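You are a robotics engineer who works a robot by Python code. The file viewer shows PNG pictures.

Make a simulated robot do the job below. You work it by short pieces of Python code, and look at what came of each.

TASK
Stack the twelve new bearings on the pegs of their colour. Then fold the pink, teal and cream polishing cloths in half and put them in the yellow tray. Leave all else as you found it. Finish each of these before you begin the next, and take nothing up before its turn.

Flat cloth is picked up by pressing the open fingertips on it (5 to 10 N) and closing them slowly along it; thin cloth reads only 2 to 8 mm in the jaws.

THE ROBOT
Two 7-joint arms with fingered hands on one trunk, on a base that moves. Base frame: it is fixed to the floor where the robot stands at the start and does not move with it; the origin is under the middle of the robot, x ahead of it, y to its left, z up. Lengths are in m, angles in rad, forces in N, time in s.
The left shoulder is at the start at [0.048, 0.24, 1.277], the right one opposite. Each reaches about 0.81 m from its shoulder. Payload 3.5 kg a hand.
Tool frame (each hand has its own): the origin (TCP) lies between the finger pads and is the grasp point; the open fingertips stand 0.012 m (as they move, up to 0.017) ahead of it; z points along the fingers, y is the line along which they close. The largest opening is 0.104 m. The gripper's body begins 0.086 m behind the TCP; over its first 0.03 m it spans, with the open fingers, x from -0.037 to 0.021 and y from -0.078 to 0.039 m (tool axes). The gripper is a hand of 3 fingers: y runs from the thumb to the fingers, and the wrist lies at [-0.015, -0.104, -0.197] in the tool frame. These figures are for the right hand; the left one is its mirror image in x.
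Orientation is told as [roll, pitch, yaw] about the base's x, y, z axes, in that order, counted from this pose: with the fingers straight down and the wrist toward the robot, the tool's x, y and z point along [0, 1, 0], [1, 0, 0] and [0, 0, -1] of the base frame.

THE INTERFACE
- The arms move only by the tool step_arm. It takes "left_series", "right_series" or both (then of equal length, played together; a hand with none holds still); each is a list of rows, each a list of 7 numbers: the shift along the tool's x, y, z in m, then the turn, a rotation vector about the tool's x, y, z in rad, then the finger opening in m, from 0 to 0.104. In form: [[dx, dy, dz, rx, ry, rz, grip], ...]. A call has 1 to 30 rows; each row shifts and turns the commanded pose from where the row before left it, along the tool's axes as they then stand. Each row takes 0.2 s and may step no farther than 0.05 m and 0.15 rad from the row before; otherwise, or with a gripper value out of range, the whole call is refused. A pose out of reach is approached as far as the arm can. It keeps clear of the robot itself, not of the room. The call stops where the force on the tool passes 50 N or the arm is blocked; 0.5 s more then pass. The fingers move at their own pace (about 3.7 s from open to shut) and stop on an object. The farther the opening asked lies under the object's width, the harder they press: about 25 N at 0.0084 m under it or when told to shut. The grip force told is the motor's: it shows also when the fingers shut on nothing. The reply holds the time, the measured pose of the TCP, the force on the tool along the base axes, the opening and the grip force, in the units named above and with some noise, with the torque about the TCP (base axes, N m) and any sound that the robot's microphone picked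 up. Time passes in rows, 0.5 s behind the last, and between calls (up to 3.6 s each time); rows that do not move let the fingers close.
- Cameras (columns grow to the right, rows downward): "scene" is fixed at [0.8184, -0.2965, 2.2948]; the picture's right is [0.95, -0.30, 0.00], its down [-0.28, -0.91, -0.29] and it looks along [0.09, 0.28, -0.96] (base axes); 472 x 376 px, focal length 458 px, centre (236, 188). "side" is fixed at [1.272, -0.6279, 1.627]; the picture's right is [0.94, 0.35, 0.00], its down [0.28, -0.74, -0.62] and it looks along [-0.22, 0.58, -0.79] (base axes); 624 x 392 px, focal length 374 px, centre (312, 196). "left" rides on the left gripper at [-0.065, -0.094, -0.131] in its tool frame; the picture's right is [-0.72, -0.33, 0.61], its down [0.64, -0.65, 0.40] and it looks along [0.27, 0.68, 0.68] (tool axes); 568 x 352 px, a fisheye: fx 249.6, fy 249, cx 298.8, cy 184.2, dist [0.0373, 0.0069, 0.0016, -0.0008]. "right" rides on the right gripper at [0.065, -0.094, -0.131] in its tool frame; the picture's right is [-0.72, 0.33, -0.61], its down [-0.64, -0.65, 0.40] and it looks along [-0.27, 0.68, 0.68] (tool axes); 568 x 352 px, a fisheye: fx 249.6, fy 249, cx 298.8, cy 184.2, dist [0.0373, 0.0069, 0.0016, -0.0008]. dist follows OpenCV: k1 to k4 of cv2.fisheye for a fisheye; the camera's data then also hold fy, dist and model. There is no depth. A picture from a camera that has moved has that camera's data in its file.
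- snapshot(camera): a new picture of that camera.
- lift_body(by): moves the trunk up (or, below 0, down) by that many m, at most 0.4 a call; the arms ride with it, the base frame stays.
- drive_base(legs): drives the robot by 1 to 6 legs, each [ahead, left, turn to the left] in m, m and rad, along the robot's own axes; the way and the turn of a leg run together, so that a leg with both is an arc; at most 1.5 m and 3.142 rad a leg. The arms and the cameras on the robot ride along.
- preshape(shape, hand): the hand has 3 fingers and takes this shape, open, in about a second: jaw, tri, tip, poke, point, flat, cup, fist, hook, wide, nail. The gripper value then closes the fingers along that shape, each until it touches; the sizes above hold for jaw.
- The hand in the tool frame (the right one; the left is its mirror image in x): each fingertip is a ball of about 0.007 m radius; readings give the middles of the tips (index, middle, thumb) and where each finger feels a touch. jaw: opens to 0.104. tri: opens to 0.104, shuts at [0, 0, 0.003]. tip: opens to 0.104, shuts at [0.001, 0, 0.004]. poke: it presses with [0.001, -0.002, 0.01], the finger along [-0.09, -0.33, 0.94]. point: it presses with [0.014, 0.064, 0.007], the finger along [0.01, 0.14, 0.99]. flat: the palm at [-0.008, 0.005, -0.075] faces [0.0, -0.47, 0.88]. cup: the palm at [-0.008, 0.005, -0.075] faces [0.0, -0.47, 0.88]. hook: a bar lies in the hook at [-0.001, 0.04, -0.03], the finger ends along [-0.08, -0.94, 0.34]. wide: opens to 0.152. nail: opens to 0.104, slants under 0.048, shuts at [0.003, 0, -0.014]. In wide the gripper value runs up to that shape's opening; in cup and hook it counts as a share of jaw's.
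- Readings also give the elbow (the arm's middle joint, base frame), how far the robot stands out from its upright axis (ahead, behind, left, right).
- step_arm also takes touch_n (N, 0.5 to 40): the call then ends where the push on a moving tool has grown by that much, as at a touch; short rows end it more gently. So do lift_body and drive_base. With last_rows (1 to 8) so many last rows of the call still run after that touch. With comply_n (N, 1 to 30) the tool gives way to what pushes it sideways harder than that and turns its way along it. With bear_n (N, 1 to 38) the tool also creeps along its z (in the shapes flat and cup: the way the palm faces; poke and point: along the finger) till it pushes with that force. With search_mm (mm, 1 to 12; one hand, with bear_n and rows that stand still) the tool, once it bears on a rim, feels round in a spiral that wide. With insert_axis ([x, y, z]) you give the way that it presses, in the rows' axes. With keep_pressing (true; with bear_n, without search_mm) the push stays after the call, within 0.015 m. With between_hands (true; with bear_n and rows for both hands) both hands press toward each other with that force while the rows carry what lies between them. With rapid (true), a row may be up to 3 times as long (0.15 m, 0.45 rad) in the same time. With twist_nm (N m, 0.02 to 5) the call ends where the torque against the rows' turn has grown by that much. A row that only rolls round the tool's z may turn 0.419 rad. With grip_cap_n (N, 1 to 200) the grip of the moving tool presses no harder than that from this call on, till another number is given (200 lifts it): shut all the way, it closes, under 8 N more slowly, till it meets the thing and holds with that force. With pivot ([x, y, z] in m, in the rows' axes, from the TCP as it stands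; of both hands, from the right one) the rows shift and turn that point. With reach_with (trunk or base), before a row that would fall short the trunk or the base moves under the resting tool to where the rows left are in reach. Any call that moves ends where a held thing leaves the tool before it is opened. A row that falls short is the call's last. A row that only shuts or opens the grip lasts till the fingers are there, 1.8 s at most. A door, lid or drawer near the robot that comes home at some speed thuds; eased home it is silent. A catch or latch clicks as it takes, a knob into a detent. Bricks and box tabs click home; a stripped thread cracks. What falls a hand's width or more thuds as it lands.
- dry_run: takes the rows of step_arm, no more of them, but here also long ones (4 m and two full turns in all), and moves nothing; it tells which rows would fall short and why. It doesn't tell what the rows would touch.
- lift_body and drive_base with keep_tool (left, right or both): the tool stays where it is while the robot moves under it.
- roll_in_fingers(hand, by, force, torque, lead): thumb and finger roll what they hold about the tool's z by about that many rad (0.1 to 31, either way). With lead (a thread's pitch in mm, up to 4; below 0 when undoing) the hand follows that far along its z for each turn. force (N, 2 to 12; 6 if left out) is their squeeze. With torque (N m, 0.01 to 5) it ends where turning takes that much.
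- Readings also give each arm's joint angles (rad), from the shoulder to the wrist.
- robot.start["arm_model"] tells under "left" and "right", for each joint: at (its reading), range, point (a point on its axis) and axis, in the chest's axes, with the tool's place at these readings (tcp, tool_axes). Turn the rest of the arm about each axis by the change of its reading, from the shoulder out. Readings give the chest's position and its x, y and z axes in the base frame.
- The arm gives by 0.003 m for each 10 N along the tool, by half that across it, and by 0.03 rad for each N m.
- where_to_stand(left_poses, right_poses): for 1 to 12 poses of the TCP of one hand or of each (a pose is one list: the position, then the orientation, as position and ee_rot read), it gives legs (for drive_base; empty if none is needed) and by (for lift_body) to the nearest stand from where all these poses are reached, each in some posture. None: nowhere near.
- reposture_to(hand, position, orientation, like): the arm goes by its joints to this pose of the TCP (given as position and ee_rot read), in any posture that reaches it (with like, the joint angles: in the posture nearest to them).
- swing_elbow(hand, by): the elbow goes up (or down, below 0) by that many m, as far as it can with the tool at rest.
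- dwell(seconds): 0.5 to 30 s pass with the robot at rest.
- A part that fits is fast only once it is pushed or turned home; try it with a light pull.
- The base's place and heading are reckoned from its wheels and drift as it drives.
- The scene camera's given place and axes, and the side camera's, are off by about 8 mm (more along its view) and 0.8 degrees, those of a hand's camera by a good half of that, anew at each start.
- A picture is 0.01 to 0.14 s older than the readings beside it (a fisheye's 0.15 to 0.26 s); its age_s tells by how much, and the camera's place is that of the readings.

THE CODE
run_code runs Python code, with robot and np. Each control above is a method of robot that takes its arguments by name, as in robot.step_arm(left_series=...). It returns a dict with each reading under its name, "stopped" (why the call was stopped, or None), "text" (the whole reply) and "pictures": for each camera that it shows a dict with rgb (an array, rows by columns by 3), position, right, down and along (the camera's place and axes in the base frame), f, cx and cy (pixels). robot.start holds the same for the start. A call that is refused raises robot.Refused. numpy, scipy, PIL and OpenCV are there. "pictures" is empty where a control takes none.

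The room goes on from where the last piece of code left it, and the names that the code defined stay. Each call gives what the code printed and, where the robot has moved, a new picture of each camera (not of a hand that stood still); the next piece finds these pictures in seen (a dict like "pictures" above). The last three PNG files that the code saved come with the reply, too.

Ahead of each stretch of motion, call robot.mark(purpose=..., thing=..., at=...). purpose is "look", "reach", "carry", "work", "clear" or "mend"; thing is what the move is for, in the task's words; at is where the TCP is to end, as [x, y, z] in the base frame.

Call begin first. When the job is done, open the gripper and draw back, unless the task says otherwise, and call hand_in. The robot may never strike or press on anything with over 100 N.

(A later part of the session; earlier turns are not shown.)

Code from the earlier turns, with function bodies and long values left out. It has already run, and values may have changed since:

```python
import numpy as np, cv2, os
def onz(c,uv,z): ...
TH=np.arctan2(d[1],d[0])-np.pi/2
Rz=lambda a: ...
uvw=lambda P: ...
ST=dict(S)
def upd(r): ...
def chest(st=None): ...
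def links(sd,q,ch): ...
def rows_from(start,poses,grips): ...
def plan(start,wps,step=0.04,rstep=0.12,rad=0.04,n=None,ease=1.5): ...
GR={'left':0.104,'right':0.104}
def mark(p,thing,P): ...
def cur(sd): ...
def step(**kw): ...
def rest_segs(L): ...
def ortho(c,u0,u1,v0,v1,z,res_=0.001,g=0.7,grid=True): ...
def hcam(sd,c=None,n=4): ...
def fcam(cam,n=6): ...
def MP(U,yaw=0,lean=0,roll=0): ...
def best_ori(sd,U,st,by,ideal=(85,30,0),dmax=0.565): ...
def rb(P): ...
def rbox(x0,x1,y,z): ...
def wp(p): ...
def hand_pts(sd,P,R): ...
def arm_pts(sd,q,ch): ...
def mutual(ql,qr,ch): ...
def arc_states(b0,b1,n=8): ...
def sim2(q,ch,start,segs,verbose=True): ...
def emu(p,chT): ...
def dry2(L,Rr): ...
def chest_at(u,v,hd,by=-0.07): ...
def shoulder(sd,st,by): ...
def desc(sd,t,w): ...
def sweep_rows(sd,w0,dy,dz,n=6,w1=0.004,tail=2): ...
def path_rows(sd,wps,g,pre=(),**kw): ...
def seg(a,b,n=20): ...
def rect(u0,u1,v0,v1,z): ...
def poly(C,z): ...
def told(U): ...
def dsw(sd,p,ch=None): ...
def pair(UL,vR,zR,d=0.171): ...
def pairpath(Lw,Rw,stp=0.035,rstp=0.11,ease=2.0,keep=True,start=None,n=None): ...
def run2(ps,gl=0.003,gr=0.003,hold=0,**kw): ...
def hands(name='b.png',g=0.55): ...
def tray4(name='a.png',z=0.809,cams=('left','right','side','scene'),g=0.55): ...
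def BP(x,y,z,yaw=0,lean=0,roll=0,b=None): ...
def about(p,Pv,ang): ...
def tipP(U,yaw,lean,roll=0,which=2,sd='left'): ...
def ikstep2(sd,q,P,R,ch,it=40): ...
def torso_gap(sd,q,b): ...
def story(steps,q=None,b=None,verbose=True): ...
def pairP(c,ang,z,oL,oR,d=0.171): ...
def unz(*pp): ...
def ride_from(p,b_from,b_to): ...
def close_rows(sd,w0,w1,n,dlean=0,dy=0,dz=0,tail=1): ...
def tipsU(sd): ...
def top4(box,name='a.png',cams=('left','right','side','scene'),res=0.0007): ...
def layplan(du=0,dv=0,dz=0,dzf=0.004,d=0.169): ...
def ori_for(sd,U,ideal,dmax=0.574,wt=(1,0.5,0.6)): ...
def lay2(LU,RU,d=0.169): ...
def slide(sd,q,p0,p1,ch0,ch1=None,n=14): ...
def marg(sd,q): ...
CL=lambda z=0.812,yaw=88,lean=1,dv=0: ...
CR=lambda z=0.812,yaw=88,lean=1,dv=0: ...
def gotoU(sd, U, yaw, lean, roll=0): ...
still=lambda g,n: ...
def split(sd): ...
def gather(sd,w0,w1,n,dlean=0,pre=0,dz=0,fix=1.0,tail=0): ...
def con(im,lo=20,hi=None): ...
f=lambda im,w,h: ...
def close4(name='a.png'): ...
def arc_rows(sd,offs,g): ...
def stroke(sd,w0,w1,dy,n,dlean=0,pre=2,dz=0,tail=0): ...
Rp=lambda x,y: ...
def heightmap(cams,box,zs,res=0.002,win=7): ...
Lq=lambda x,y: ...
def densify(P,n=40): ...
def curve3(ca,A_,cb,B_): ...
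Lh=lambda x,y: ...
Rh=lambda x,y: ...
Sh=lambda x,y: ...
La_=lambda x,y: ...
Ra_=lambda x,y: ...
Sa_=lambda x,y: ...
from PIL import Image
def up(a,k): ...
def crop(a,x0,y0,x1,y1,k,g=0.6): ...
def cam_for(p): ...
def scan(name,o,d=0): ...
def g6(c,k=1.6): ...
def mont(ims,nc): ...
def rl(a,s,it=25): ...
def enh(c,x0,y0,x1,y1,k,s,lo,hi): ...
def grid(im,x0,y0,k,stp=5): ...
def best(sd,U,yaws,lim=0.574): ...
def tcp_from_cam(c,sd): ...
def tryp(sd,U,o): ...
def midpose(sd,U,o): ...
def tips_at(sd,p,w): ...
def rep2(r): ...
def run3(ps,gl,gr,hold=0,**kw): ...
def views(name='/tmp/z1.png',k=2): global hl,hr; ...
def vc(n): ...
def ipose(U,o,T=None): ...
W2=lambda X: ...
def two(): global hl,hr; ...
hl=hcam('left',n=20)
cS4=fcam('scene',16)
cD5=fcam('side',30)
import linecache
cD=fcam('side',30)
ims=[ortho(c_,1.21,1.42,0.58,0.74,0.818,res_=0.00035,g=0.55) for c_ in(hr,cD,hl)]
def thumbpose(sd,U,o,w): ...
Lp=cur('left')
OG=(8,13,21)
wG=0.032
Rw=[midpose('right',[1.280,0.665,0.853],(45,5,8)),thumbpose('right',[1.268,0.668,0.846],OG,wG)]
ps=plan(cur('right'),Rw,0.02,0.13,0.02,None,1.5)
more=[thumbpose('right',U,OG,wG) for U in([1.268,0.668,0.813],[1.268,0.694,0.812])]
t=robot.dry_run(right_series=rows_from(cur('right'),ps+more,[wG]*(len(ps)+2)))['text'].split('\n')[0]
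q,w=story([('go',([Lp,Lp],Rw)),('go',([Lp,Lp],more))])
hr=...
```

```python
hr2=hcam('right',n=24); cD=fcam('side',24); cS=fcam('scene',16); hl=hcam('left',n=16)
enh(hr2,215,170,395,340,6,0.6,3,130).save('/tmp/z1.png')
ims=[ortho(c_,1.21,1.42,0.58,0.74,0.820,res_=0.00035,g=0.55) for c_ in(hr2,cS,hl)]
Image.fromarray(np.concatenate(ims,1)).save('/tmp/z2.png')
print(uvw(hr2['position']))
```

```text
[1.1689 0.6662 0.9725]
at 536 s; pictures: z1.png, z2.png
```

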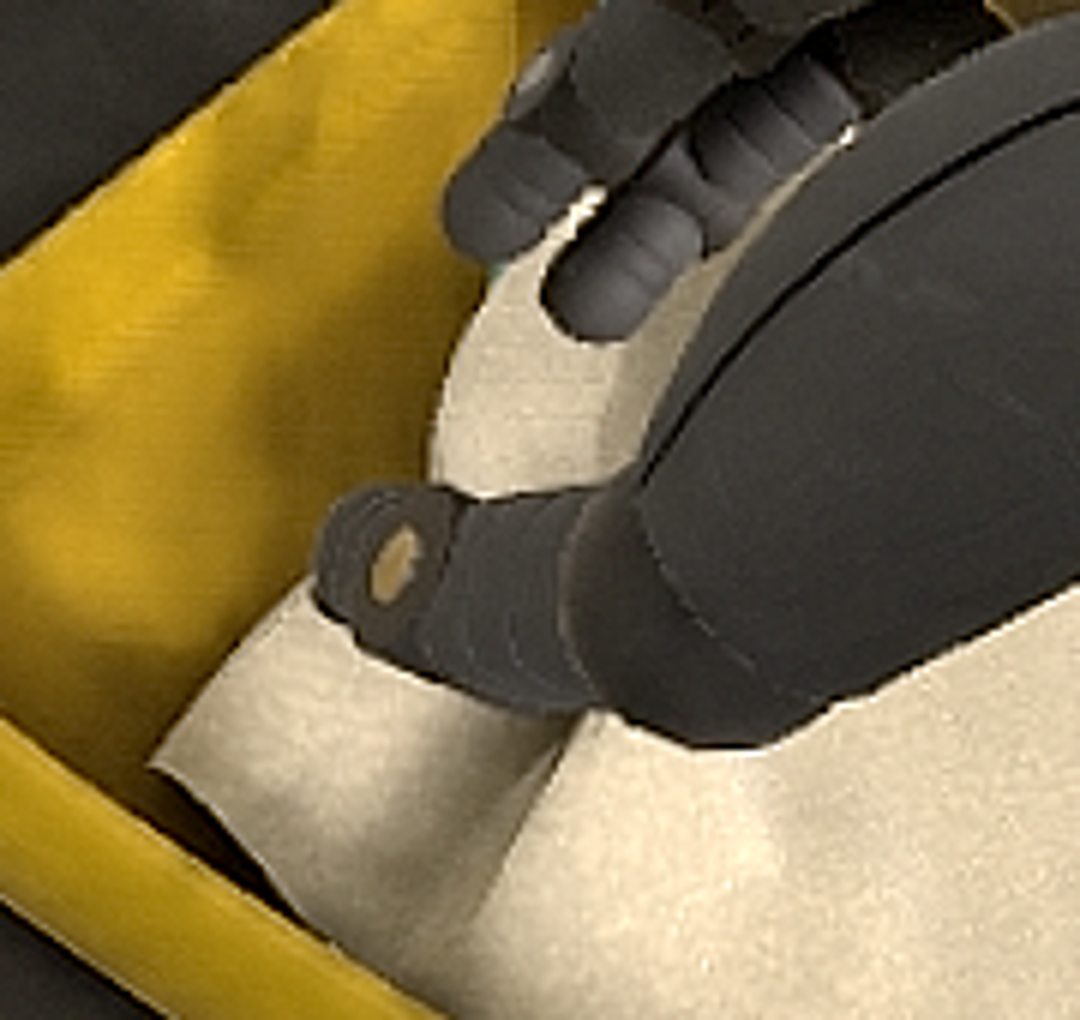

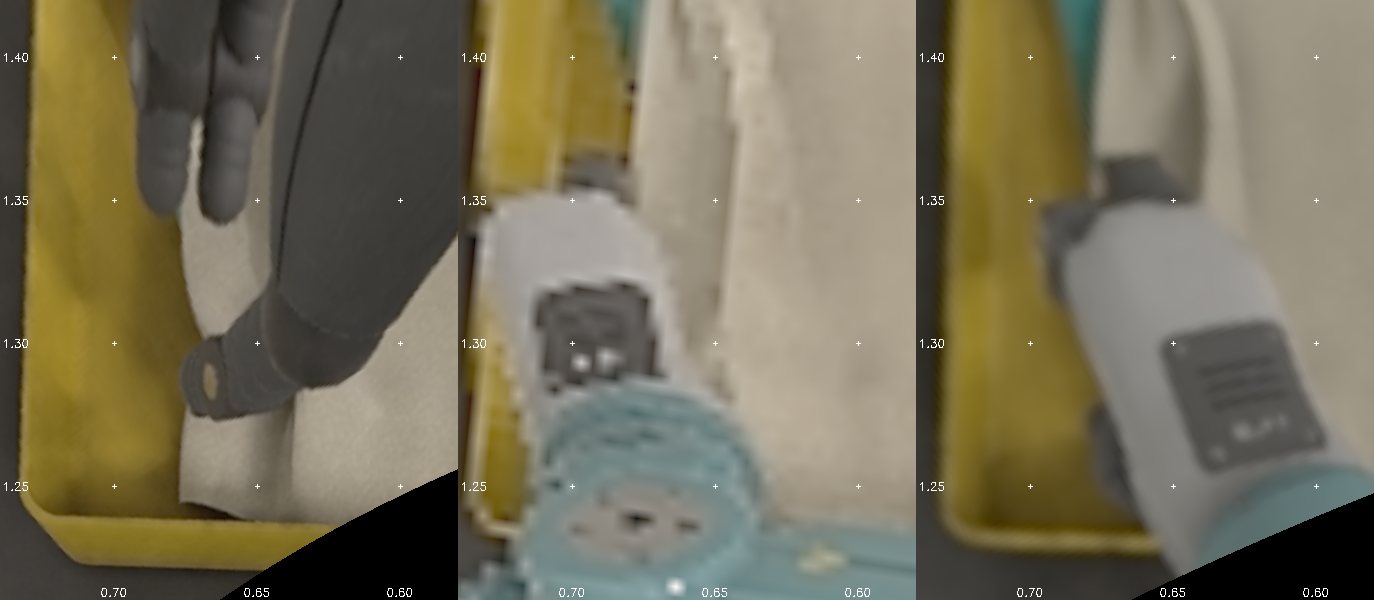

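```python
hr_prev=[c for c in [globals().get('hr')]][0]
print([uvw(onz(hr2,np.array([239.7,297.5]),z)).round(4).tolist() for z in(0.812,0.82,0.828)])
Rw=[thumbpose('right',[1.265,0.6675,z],OG,wG) for z in(0.838,0.828,0.820,0.8155,0.814)]
mark('mend','cream polishing cloth',Rw[-1][0])
r=run3({'right':Rw},0,wG,hold=1)
r=step(right_series=still(wG,3),bear_n=4); rep2(r); print(r['right_wrist_torque'],r.get('right_touch'))
hr=hcam('right',n=16); enh(hr,200,150,400,330,6,0.6,3,130).save('/tmp/z1.png')
```

```text
[[1.2482, 0.6778, 0.812], [1.2443, 0.6773, 0.82], [1.2403, 0.6767, 0.828]]
t 537.7 None
  left [1.2374 0.6901 1.1899] F [0.4, -0.4, -0.1] w 0.0654 gf 0.1 elb [0.85 0.56 1.28] tips [[1.275, 0.719, 1.193], [1.263, 0.728, 1.19], [1.224, 0.656, 1.181]]
  right [1.2771 0.6697 0.8227] F [1.4, -1.5, 3.8] w 0.0323 gf 0.1 elb [1.11 0.29 1.01] tips [[1.308, 0.68, 0.827], [1.312, 0.664, 0.821], [1.265, 0.668, 0.815]]
   {'cab': 0.182, 'fan': 0.088, 'wall': 0.202, 'tab': 0.322} []
t 538.8 None
  left [1.2373 0.6899 1.1902] F [-0.1, -0.5, -0.2] w 0.0654 gf 0.0 elb [0.85 0.56 1.28] tips [[1.275, 0.718, 1.194], [1.263, 0.728, 1.191], [1.224, 0.656, 1.181]]
  right [1.2766 0.6697 0.8228] F [1.2, -2.0, 5.6] w 0.03 gf 0.0 elb [1.11 0.29 1.01] tips [[1.308, 0.68, 0.827], [1.312, 0.664, 0.821], [1.264, 0.668, 0.816]]
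   {'cab': 0.183, 'fan': 0.089, 'wall': 0.202, 'tab': 0.322} []
[0.03, 0.42, 0.21] None
at 539 s; pictures: scene, right, side, z1.png
```

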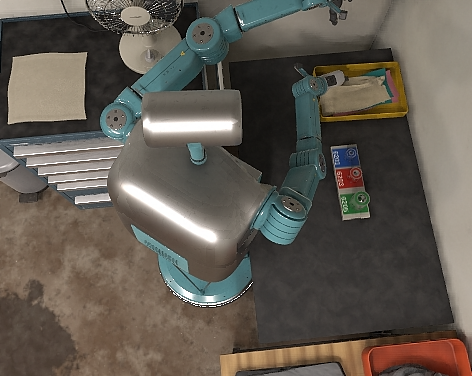

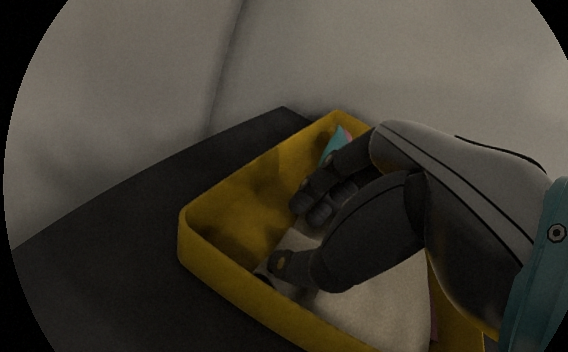

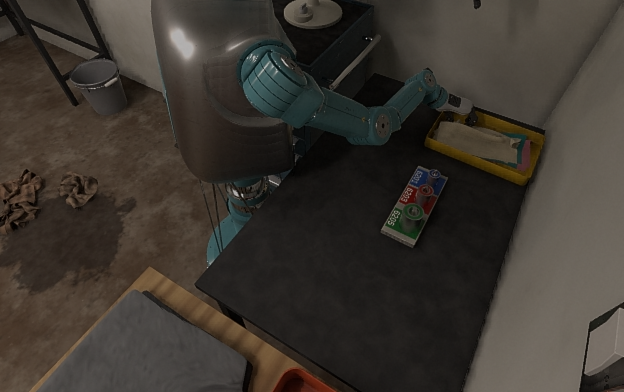

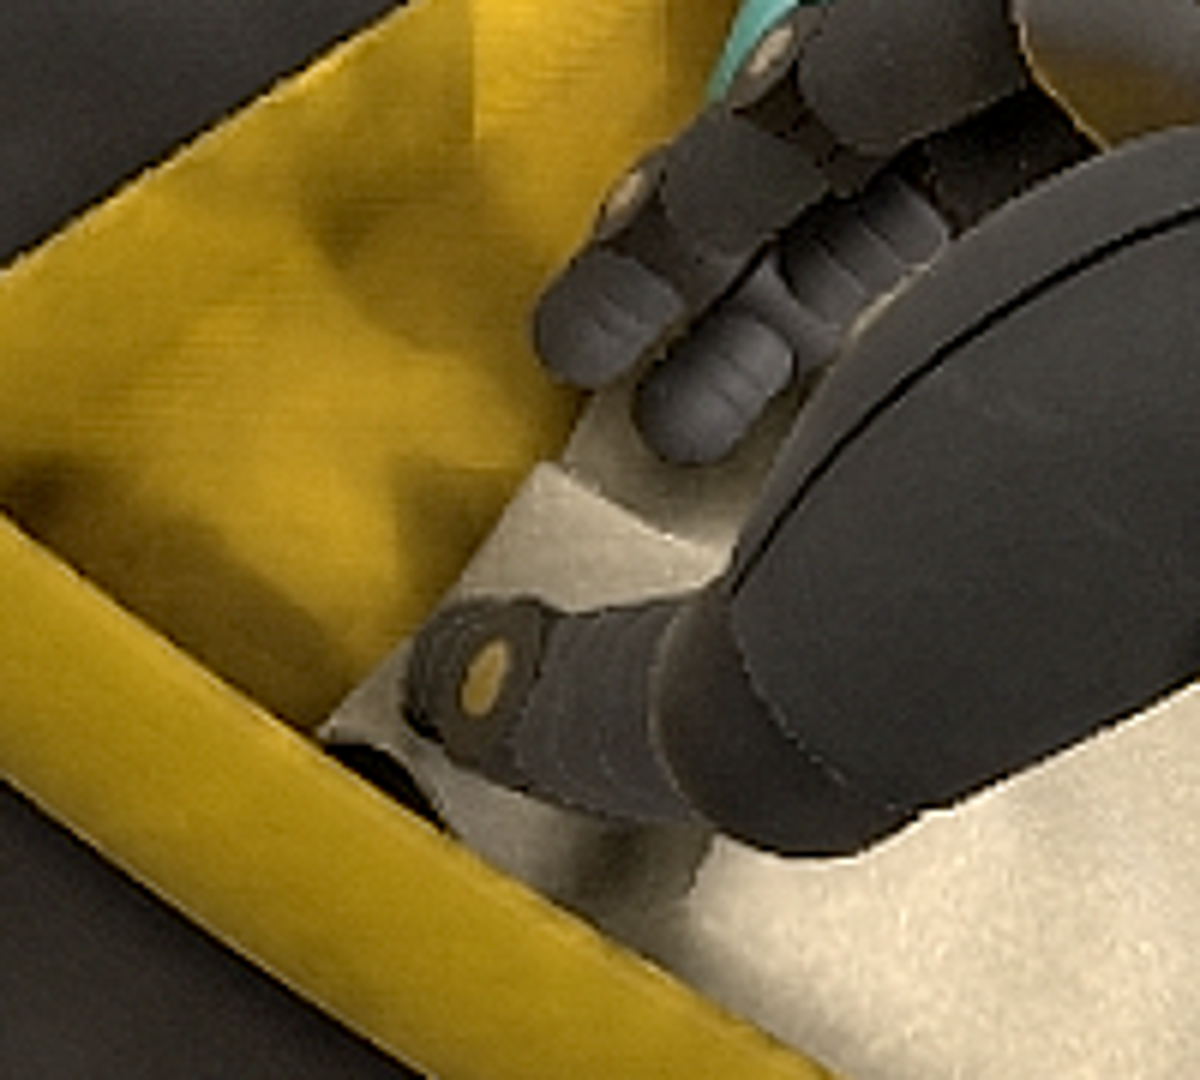

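```python
P,R=cur('right'); ev=Rz(TH)@np.array([0,1,0.]); eu=Rz(TH)@np.array([1,0,0.])
ps={'right':[(P+ev*d+eu*0.002*d/0.025+[0,0,-0.001],R) for d in(0.002,0.006,0.011,0.016,0.020,0.0235,0.025)]}
mark('mend','cream polishing cloth',ps['right'][-1][0])
r=run3(ps,0,wG,bear_n=4); print(r['right_wrist_torque'])
hr=hcam('right',n=16); enh(hr,200,150,460,345,5,0.6,3,130).save('/tmp/z1.png')
cD=fcam('side',24); cS=fcam('scene',16); hl=hcam('left',n=16)
ims=[ortho(c_,1.21,1.55,0.50,0.74,0.820,res_=0.0005,g=0.55) for c_ in(hr,cS,hl)]
Image.fromarray(np.concatenate(ims,1)).save('/tmp/z2.png')
```

```text
t 540.7 None
  left [1.2375 0.6902 1.19  ] F [0.6, -0.4, -0.3] w 0.0654 gf 0.1 elb [0.85 0.56 1.28] tips [[1.275, 0.719, 1.194], [1.263, 0.728, 1.191], [1.224, 0.656, 1.181]]
  right [1.2792 0.6924 0.8246] F [1.4, -1.7, 1.1] w 0.0331 gf 0.0 elb [1.1  0.32 1.04] tips [[1.311, 0.702, 0.829], [1.314, 0.686, 0.823], [1.266, 0.69, 0.816]]
   {'cab': 0.182, 'fan': 0.088, 'wall': 0.202, 'tab': 0.322} []
[0.05, 0.29, 0.22]
at 541 s; pictures: scene, right, side, z1.png, z2.png
```

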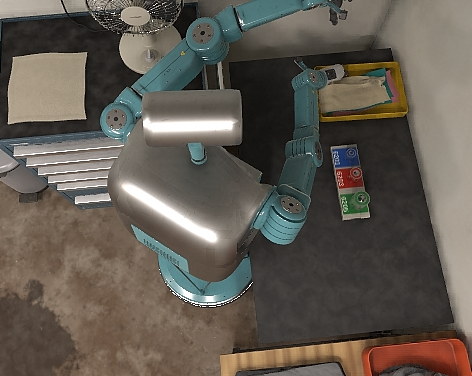

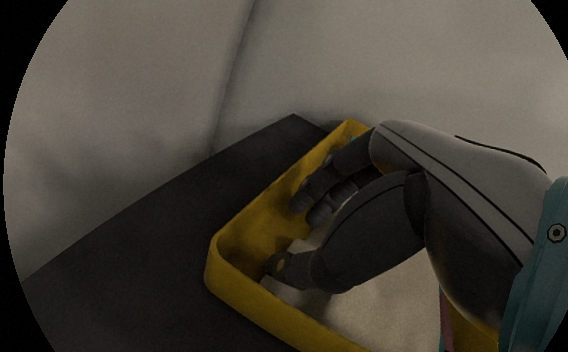

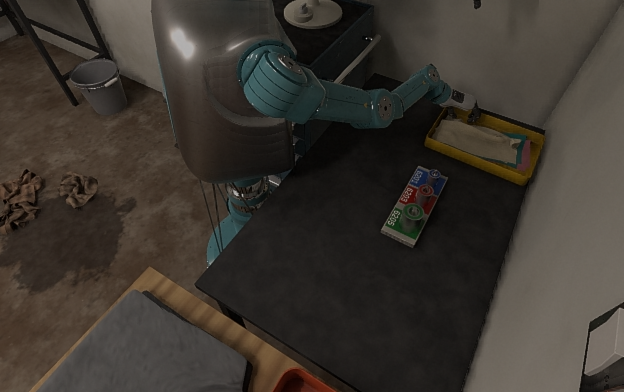

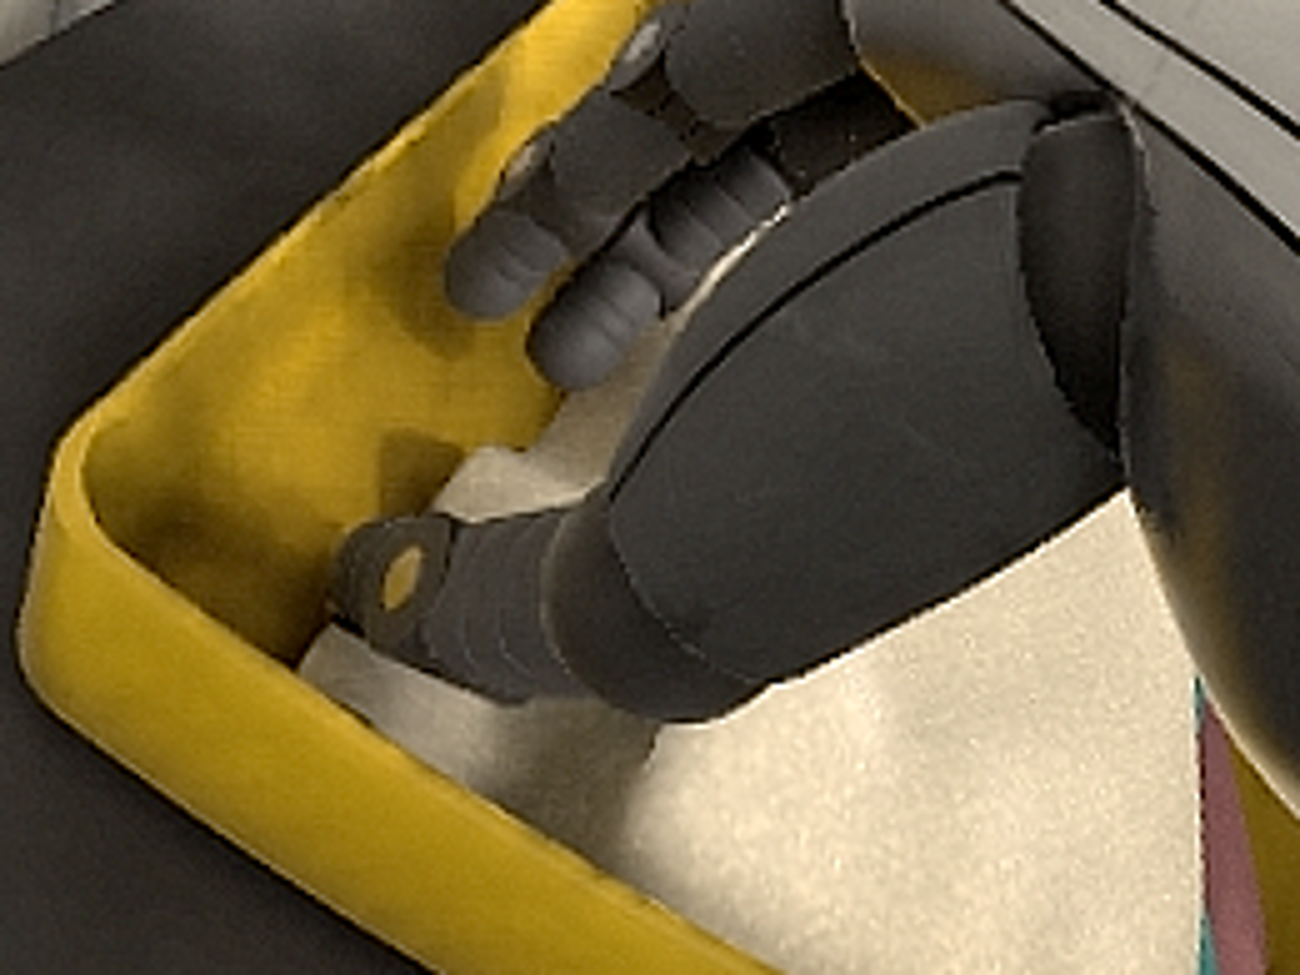

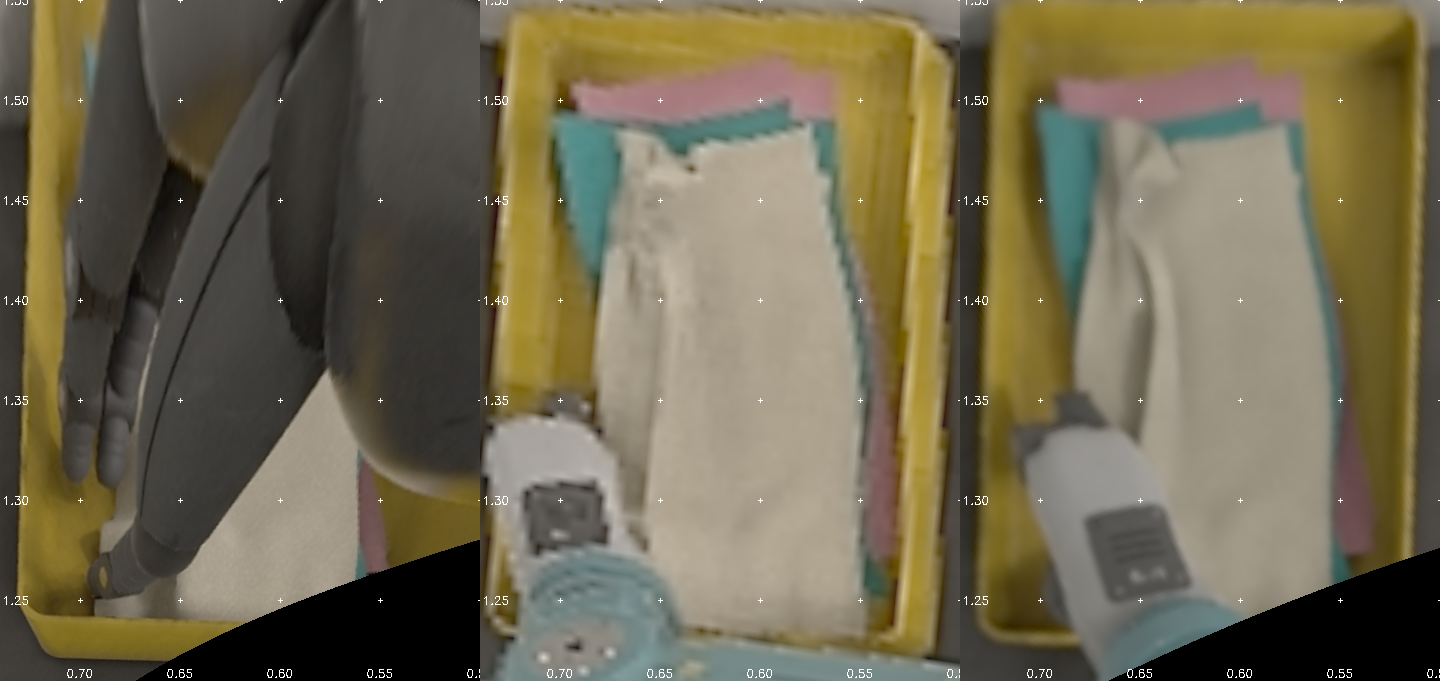

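```python
OT=(3,3,23)
Rw=[thumbpose('right',[1.268,0.688,0.835],OG,wG),midpose('right',[1.293,0.677,0.868],OT)]
ps=plan(cur('right'),Rw,0.014,0.08,0.012,None,1.5); print(len(ps))
low=midpose('right',[1.292,0.677,0.814],OT); print('%.3f'%dsw('right',low))
t=robot.dry_run(right_series=rows_from(cur('right'),ps+[low],[wG]*(len(ps)+1)))['text'].split('\n')[0]; print(t)
if t.startswith('every'):
    mark('mend','cream polishing cloth',ps[-1][0])
    r=run3({'right':ps},0,list(np.linspace(wG,0.048,len(ps))))
    r=upd(robot.preshape(shape='tip',hand='right')); GR['right']=r['right_grip_width']; rep2(r); print(r['right_fingertips'])
    hr=hcam('right',n=16); enh(hr,200,150,460,345,5,0.6,3,130).save('/tmp/z1.png')
    cS=fcam('scene',16); hl=hcam('left',n=16)
    ims=[ortho(c_,1.21,1.42,0.58,0.74,0.818,res_=0.00035,g=0.55) for c_ in(hr,cS,hl)]
    Image.fromarray(np.concatenate(ims,1)).save('/tmp/z2.png')
```

```text
6
0.564
every row is in reach
t 542.2 None
  left [1.2377 0.6901 1.1899] F [0.3, -0.3, -0.2] w 0.0654 gf 0.1 elb [0.85 0.56 1.28] tips [[1.275, 0.719, 1.193], [1.263, 0.728, 1.19], [1.225, 0.656, 1.181]]
  right [1.283  0.6771 0.872 ] F [1.4, -1.0, 1.0] w 0.0467 gf 0.0 elb [1.13 0.3  1.04] tips [[1.324, 0.686, 0.871], [1.324, 0.671, 0.865], [1.26, 0.676, 0.867]]
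   {'cab': 0.183, 'fan': 0.088, 'wall': 0.202, 'tab': 0.322} []
t 543.1 None
  left [1.2375 0.6902 1.1899] F [0.4, -0.6, -0.3] w 0.0654 gf 0.0 elb [0.85 0.56 1.28] tips [[1.275, 0.719, 1.193], [1.263, 0.728, 1.19], [1.224, 0.656, 1.181]]
  right [1.2827 0.6776 0.8719] F [1.1, -0.9, 1.2] w 0.1041 gf 0.1 elb [1.13 0.3  1.04] tips [[1.351, 0.681, 0.873], [1.289, 0.651, 0.909], [1.233, 0.674, 0.867]]
   {'cab': 0.183, 'fan': 0.088, 'wall': 0.202, 'tab': 0.322} []
[[-0.0002, 0.0592, 0.0024], [-0.0092, -0.0026, -0.0443], [-0.0007, -0.0596, 0.0019]]
at 543 s; pictures: scene, right, side, z1.png, z2.png
```

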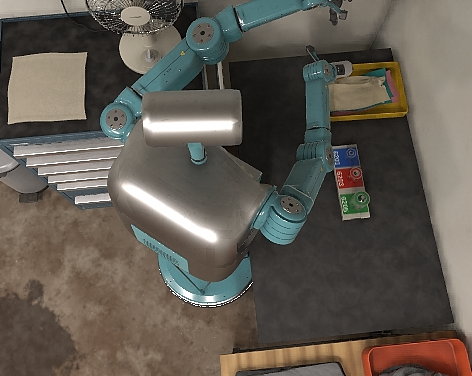

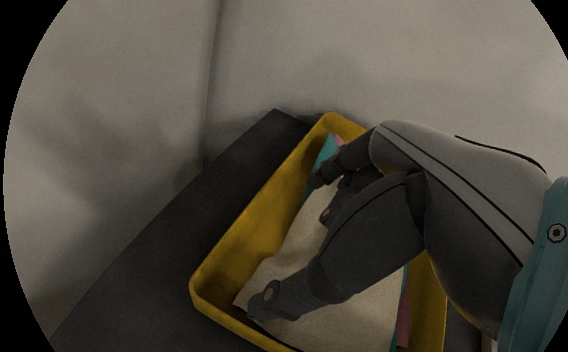

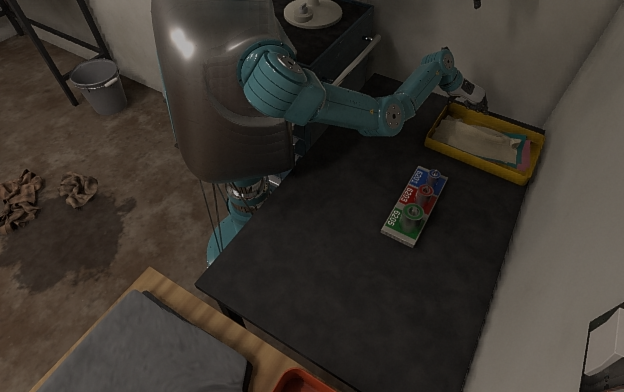

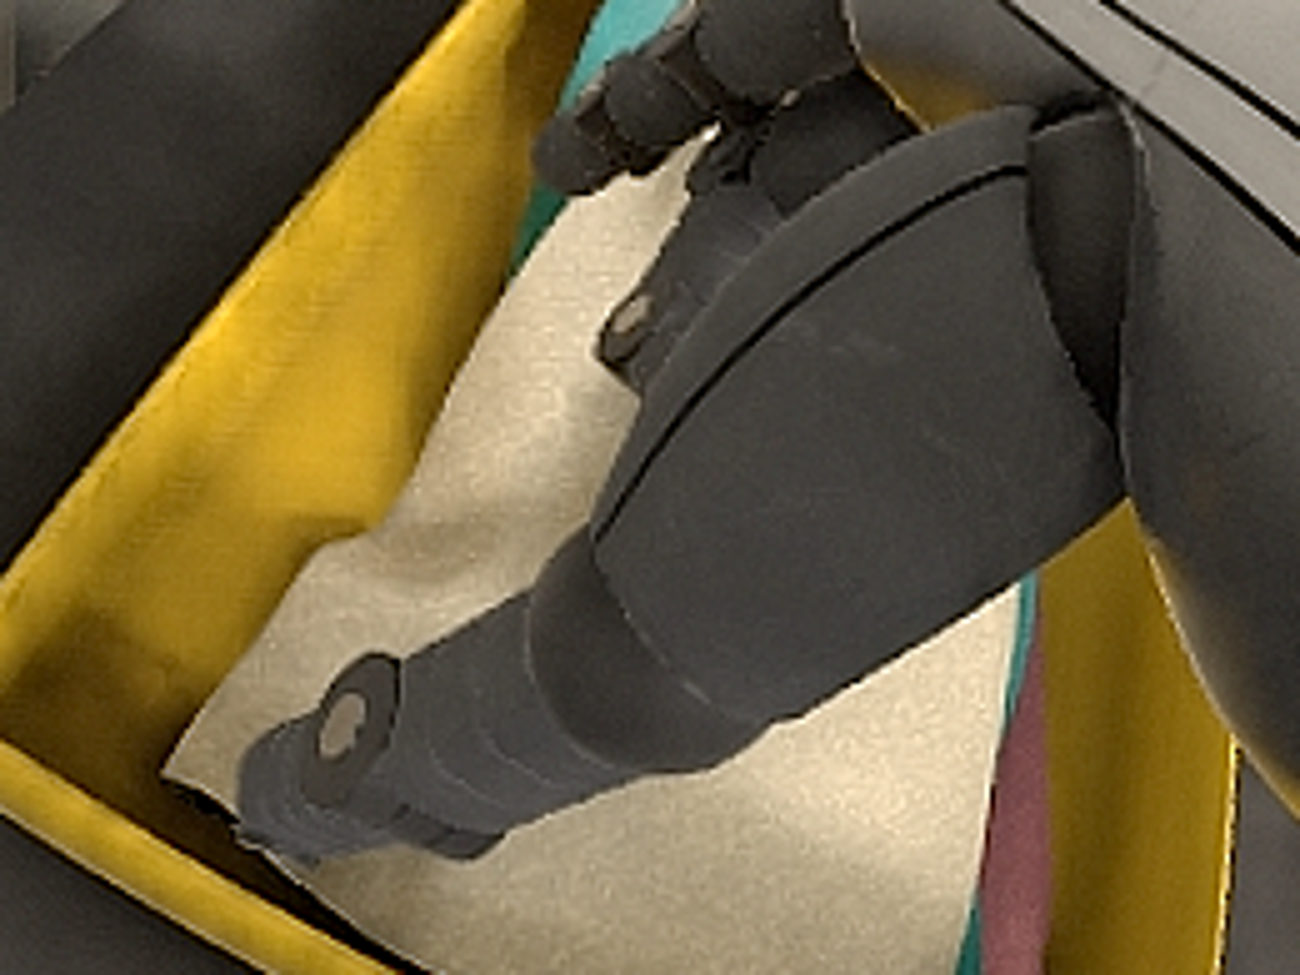

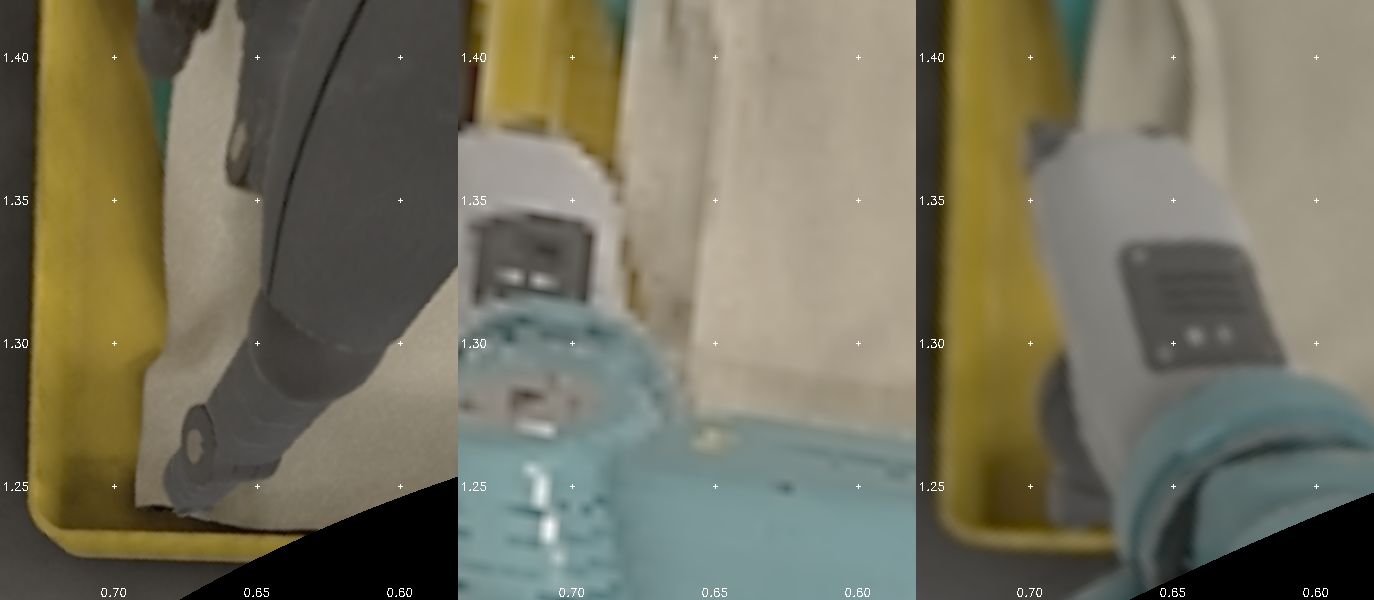

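```python
cS=fcam('scene',30); cD=fcam('side',40)
ims=[ortho(c_,1.21,1.42,0.50,0.74,0.820,res_=0.0004,g=0.6) for c_ in(cS4,cS)]
ims2=[ortho(c_,1.21,1.42,0.50,0.74,0.820,res_=0.0004,g=0.5) for c_ in(cD5,cD)]
Image.fromarray(np.concatenate([np.concatenate(ims,1),np.concatenate(ims2,1)],0)).save('/tmp/z1.png')
ks=sorted([k for k in linecache.cache if k.startswith('code')],key=lambda k:int(k[4:]))
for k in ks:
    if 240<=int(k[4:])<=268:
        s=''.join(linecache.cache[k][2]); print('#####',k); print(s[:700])
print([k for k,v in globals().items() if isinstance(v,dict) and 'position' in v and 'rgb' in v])
```

```text
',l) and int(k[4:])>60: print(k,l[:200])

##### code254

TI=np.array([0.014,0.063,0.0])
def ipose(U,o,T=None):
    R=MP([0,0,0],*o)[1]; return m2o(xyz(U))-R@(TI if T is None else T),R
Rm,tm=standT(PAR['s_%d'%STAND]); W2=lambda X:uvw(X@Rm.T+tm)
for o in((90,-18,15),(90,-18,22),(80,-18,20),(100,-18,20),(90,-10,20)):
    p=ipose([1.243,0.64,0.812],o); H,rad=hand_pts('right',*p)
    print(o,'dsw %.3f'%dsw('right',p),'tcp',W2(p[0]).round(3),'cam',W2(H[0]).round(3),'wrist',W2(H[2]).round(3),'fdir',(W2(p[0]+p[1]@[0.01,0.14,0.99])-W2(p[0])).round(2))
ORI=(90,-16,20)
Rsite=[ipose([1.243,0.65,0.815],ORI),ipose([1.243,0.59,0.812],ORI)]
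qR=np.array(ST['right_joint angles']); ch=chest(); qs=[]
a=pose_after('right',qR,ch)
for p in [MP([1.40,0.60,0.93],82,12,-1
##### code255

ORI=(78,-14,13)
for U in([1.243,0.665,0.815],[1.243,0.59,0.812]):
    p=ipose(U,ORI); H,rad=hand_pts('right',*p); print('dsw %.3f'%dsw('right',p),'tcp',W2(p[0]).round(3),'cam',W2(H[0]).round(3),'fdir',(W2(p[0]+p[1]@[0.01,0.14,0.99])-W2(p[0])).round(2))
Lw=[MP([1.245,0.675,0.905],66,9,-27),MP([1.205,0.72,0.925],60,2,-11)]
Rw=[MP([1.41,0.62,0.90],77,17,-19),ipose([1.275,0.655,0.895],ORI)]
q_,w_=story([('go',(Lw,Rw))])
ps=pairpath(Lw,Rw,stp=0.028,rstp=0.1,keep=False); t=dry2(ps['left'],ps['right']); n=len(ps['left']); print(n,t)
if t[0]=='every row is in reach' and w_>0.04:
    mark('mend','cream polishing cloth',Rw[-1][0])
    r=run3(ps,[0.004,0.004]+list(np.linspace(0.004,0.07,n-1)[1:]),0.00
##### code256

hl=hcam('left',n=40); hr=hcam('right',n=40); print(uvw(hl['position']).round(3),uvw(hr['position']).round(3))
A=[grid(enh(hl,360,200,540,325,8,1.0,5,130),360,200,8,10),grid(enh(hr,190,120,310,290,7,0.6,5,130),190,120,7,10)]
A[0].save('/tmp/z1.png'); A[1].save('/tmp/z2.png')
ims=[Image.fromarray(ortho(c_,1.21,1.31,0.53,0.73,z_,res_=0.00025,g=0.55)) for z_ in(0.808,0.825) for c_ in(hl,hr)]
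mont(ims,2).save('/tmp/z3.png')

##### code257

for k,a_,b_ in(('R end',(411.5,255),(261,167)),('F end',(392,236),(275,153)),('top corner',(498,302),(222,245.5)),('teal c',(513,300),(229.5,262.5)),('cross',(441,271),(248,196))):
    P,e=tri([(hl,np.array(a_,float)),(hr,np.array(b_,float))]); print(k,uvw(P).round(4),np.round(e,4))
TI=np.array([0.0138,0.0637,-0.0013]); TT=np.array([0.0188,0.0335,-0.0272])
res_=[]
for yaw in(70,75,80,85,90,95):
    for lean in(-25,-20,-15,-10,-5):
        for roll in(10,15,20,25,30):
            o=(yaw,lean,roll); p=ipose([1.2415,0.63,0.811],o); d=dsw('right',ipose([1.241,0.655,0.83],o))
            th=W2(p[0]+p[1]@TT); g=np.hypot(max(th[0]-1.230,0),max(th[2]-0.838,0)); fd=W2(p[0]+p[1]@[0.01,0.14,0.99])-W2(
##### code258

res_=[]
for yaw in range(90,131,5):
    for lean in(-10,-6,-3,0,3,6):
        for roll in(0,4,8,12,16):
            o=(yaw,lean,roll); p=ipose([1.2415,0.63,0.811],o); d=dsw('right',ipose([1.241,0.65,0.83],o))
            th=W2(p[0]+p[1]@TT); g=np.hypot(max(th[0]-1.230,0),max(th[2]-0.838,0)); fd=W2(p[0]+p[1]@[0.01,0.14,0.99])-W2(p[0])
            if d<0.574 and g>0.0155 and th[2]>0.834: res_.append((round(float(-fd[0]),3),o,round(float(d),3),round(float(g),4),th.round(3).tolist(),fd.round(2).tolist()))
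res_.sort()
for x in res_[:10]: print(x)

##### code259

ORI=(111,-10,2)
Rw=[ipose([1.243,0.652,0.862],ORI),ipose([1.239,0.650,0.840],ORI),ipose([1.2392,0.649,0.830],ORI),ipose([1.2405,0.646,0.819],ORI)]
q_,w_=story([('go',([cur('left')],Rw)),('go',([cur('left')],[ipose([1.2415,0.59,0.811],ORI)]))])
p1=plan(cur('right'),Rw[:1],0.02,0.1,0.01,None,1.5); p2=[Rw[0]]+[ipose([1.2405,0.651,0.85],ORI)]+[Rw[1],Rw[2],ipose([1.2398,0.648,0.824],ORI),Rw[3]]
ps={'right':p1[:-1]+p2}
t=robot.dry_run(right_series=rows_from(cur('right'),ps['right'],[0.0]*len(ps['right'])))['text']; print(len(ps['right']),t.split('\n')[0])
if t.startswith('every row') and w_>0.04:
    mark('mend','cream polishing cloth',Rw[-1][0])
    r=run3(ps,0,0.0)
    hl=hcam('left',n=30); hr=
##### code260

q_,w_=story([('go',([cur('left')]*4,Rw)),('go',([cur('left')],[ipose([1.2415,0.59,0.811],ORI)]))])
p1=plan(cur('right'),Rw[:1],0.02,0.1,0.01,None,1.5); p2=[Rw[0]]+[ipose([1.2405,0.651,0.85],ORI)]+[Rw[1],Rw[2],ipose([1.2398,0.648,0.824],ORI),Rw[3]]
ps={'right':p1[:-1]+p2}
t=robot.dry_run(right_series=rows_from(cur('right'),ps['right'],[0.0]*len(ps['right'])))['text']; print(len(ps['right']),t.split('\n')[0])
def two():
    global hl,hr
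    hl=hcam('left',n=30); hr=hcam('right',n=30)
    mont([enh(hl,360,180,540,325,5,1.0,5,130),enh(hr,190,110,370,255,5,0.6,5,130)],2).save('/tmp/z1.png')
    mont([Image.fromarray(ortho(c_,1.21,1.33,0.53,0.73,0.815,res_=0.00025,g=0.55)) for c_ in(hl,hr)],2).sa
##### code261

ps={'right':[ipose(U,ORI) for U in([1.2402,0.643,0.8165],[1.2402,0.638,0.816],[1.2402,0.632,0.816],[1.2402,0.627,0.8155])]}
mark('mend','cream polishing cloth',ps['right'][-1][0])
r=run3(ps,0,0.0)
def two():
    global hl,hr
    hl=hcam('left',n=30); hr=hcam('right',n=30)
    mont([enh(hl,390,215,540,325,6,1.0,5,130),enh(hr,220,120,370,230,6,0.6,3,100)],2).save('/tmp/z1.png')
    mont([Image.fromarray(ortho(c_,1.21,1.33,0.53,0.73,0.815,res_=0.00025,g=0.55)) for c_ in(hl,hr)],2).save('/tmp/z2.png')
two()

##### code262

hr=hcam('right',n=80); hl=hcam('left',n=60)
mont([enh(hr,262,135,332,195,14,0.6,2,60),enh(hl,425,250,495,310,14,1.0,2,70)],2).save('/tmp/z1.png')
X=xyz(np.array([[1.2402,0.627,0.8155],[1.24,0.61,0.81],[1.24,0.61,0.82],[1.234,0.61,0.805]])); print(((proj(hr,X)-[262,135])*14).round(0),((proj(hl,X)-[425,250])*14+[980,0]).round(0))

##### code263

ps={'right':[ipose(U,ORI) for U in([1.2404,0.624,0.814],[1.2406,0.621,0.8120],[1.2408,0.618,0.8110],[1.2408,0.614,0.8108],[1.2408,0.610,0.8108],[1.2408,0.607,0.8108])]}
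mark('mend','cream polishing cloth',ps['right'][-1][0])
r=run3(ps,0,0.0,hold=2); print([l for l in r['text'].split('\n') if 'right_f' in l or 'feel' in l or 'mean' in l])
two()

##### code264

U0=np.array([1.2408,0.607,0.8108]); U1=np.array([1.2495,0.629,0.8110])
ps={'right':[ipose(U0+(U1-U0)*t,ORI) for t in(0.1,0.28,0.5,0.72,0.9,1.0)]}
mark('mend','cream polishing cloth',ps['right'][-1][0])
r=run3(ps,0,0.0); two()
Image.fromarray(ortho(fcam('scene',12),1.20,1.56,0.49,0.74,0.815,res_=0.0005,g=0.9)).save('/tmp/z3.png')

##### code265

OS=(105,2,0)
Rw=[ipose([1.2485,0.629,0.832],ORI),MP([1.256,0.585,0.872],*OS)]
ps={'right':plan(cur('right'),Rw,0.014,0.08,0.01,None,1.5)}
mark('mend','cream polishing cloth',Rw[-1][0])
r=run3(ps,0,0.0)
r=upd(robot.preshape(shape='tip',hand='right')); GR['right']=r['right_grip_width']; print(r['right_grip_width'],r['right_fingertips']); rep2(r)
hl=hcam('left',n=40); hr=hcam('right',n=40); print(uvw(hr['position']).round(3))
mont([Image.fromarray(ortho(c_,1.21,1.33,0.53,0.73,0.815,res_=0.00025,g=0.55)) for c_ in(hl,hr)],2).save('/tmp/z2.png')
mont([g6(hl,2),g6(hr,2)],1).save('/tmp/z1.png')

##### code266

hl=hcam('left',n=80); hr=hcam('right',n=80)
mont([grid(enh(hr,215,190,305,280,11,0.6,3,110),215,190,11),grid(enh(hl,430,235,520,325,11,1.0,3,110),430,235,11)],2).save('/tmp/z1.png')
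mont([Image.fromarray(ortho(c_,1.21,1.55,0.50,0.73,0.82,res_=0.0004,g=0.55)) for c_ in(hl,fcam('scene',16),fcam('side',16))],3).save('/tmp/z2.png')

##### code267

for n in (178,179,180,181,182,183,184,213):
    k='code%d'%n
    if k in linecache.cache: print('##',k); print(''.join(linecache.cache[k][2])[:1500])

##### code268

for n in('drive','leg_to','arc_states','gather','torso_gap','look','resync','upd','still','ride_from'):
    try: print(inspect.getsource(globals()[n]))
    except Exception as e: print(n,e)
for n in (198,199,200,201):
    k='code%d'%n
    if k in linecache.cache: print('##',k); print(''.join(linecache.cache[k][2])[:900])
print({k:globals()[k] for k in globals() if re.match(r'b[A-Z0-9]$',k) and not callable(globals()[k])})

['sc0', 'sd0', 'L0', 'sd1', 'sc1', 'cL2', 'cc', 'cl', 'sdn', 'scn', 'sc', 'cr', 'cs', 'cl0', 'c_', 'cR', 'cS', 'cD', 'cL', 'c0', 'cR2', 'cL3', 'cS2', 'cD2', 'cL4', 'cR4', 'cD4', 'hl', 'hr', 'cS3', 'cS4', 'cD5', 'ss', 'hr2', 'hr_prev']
at 543 s; pictures: z1.png
```

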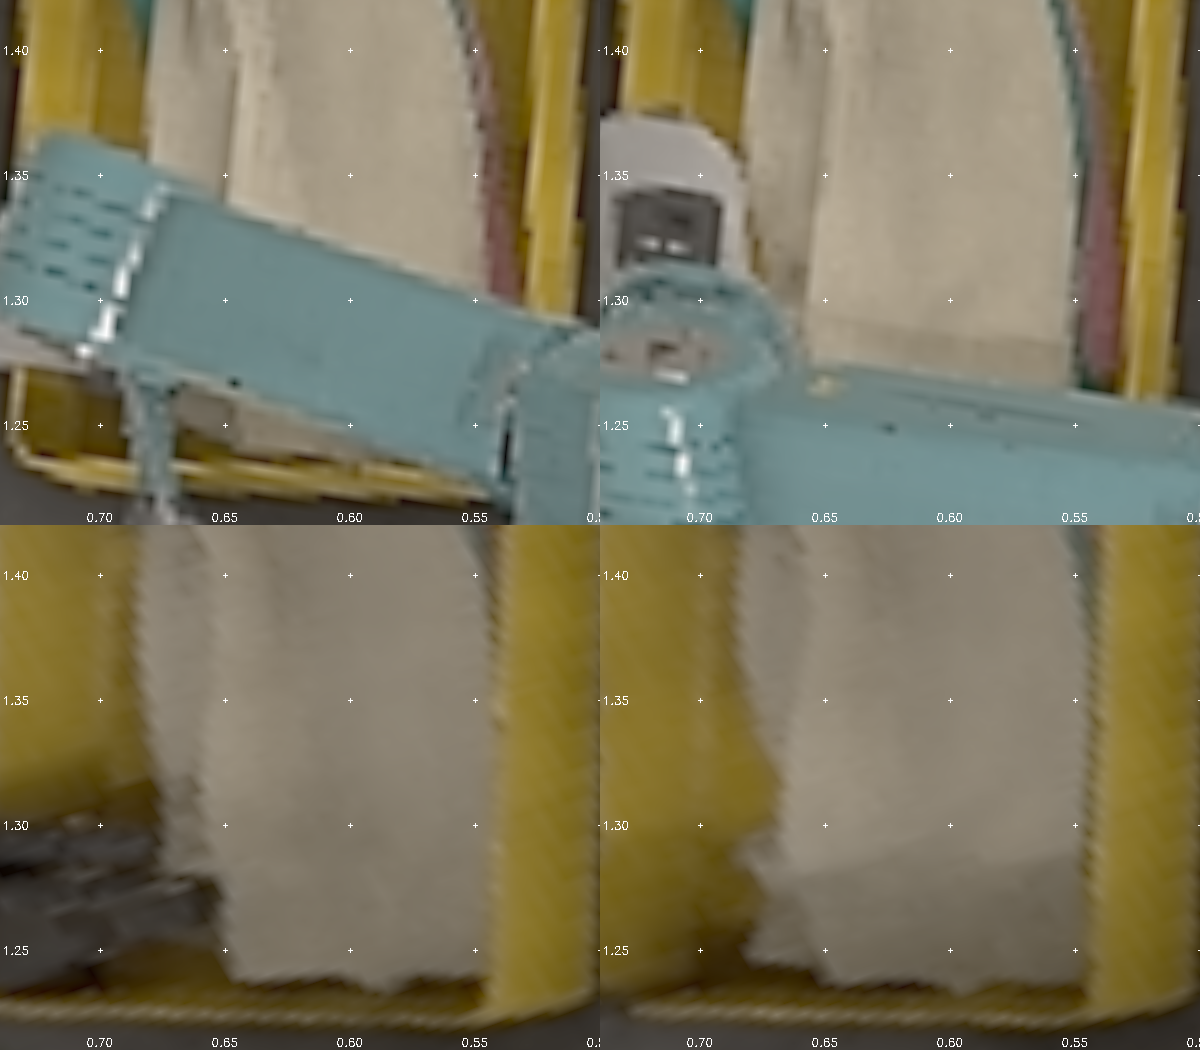

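```python
OT=(-1,2,24); wT=0.046
zs=[0.8665,0.8645,0.862,0.859,0.856,0.852,0.847,0.841,0.834,0.827,0.821,0.817,0.8155]
P0,R0=cur('right'); ps=[]
for i,z in enumerate(zs):
    k=min(1,(i+1)/7); o=tuple(np.array((3,3,23))*(1-k)+np.array(OT)*k)
    P,R=MP([1.2915,0.6765,z],*o); ps.append((P-R@np.array([0,0,0.003]),R))
print('%.3f'%dsw('right',ps[-1]))
t=robot.dry_run(right_series=rows_from(cur('right'),ps,[wT]*len(ps)))['text'].split('\n')[0]; print(t)
if t.startswith('every'):
    mark('mend','cream polishing cloth',ps[-1][0])
    r=run3({'right':ps},0,wT); print(r['right_wrist_torque'])
    r=step(right_series=still(wT,4),bear_n=7); rep2(r); print(r['right_wrist_torque'],r['right_fingertips'])
    hr=hcam('right',n=16); enh(hr,200,150,400,330,6,0.6,3,130).save('/tmp/z1.png')
```

```text
0.565
every row is in reach
t 546.1 None
  left [1.2375 0.69   1.1901] F [0.3, -0.7, -0.5] w 0.0654 gf 0.1 elb [0.85 0.56 1.28] tips [[1.275, 0.719, 1.194], [1.263, 0.728, 1.191], [1.224, 0.656, 1.181]]
  right [1.2821 0.6758 0.8185] F [1.2, -1.5, 2.6] w 0.046 gf 0.0 elb [1.12 0.31 1.04] tips [[1.322, 0.676, 0.816], [1.285, 0.648, 0.857], [1.261, 0.677, 0.815]]
   {'cab': 0.183, 'fan': 0.088, 'wall': 0.202, 'tab': 0.322} []
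[0.06, 0.28, 0.17]
t 547.0 None
  left [1.2371 0.6897 1.1903] F [0.3, -0.7, -0.6] w 0.0654 gf 0.1 elb [0.85 0.56 1.28] tips [[1.275, 0.718, 1.194], [1.262, 0.728, 1.191], [1.224, 0.656, 1.181]]
  right [1.2819 0.6768 0.818 ] F [1.0, -2.1, 6.2] w 0.0464 gf 0.0 elb [1.12 0.31 1.04] tips [[1.322, 0.677, 0.815], [1.285, 0.649, 0.857], [1.261, 0.678, 0.814]]
   {'cab': 0.183, 'fan': 0.089, 'wall': 0.202, 'tab': 0.322} ['right_touch: [-, -, [-0.0048, -0.0329, 0.0113]]']
[0.09, 0.43, 0.18] [[-0.0007, 0.03, 0.0038], [-0.0092, -0.0044, -0.0466], [-0.0004, -0.0307, 0.0026]]
at 547 s; pictures: scene, right, side, z1.png
```

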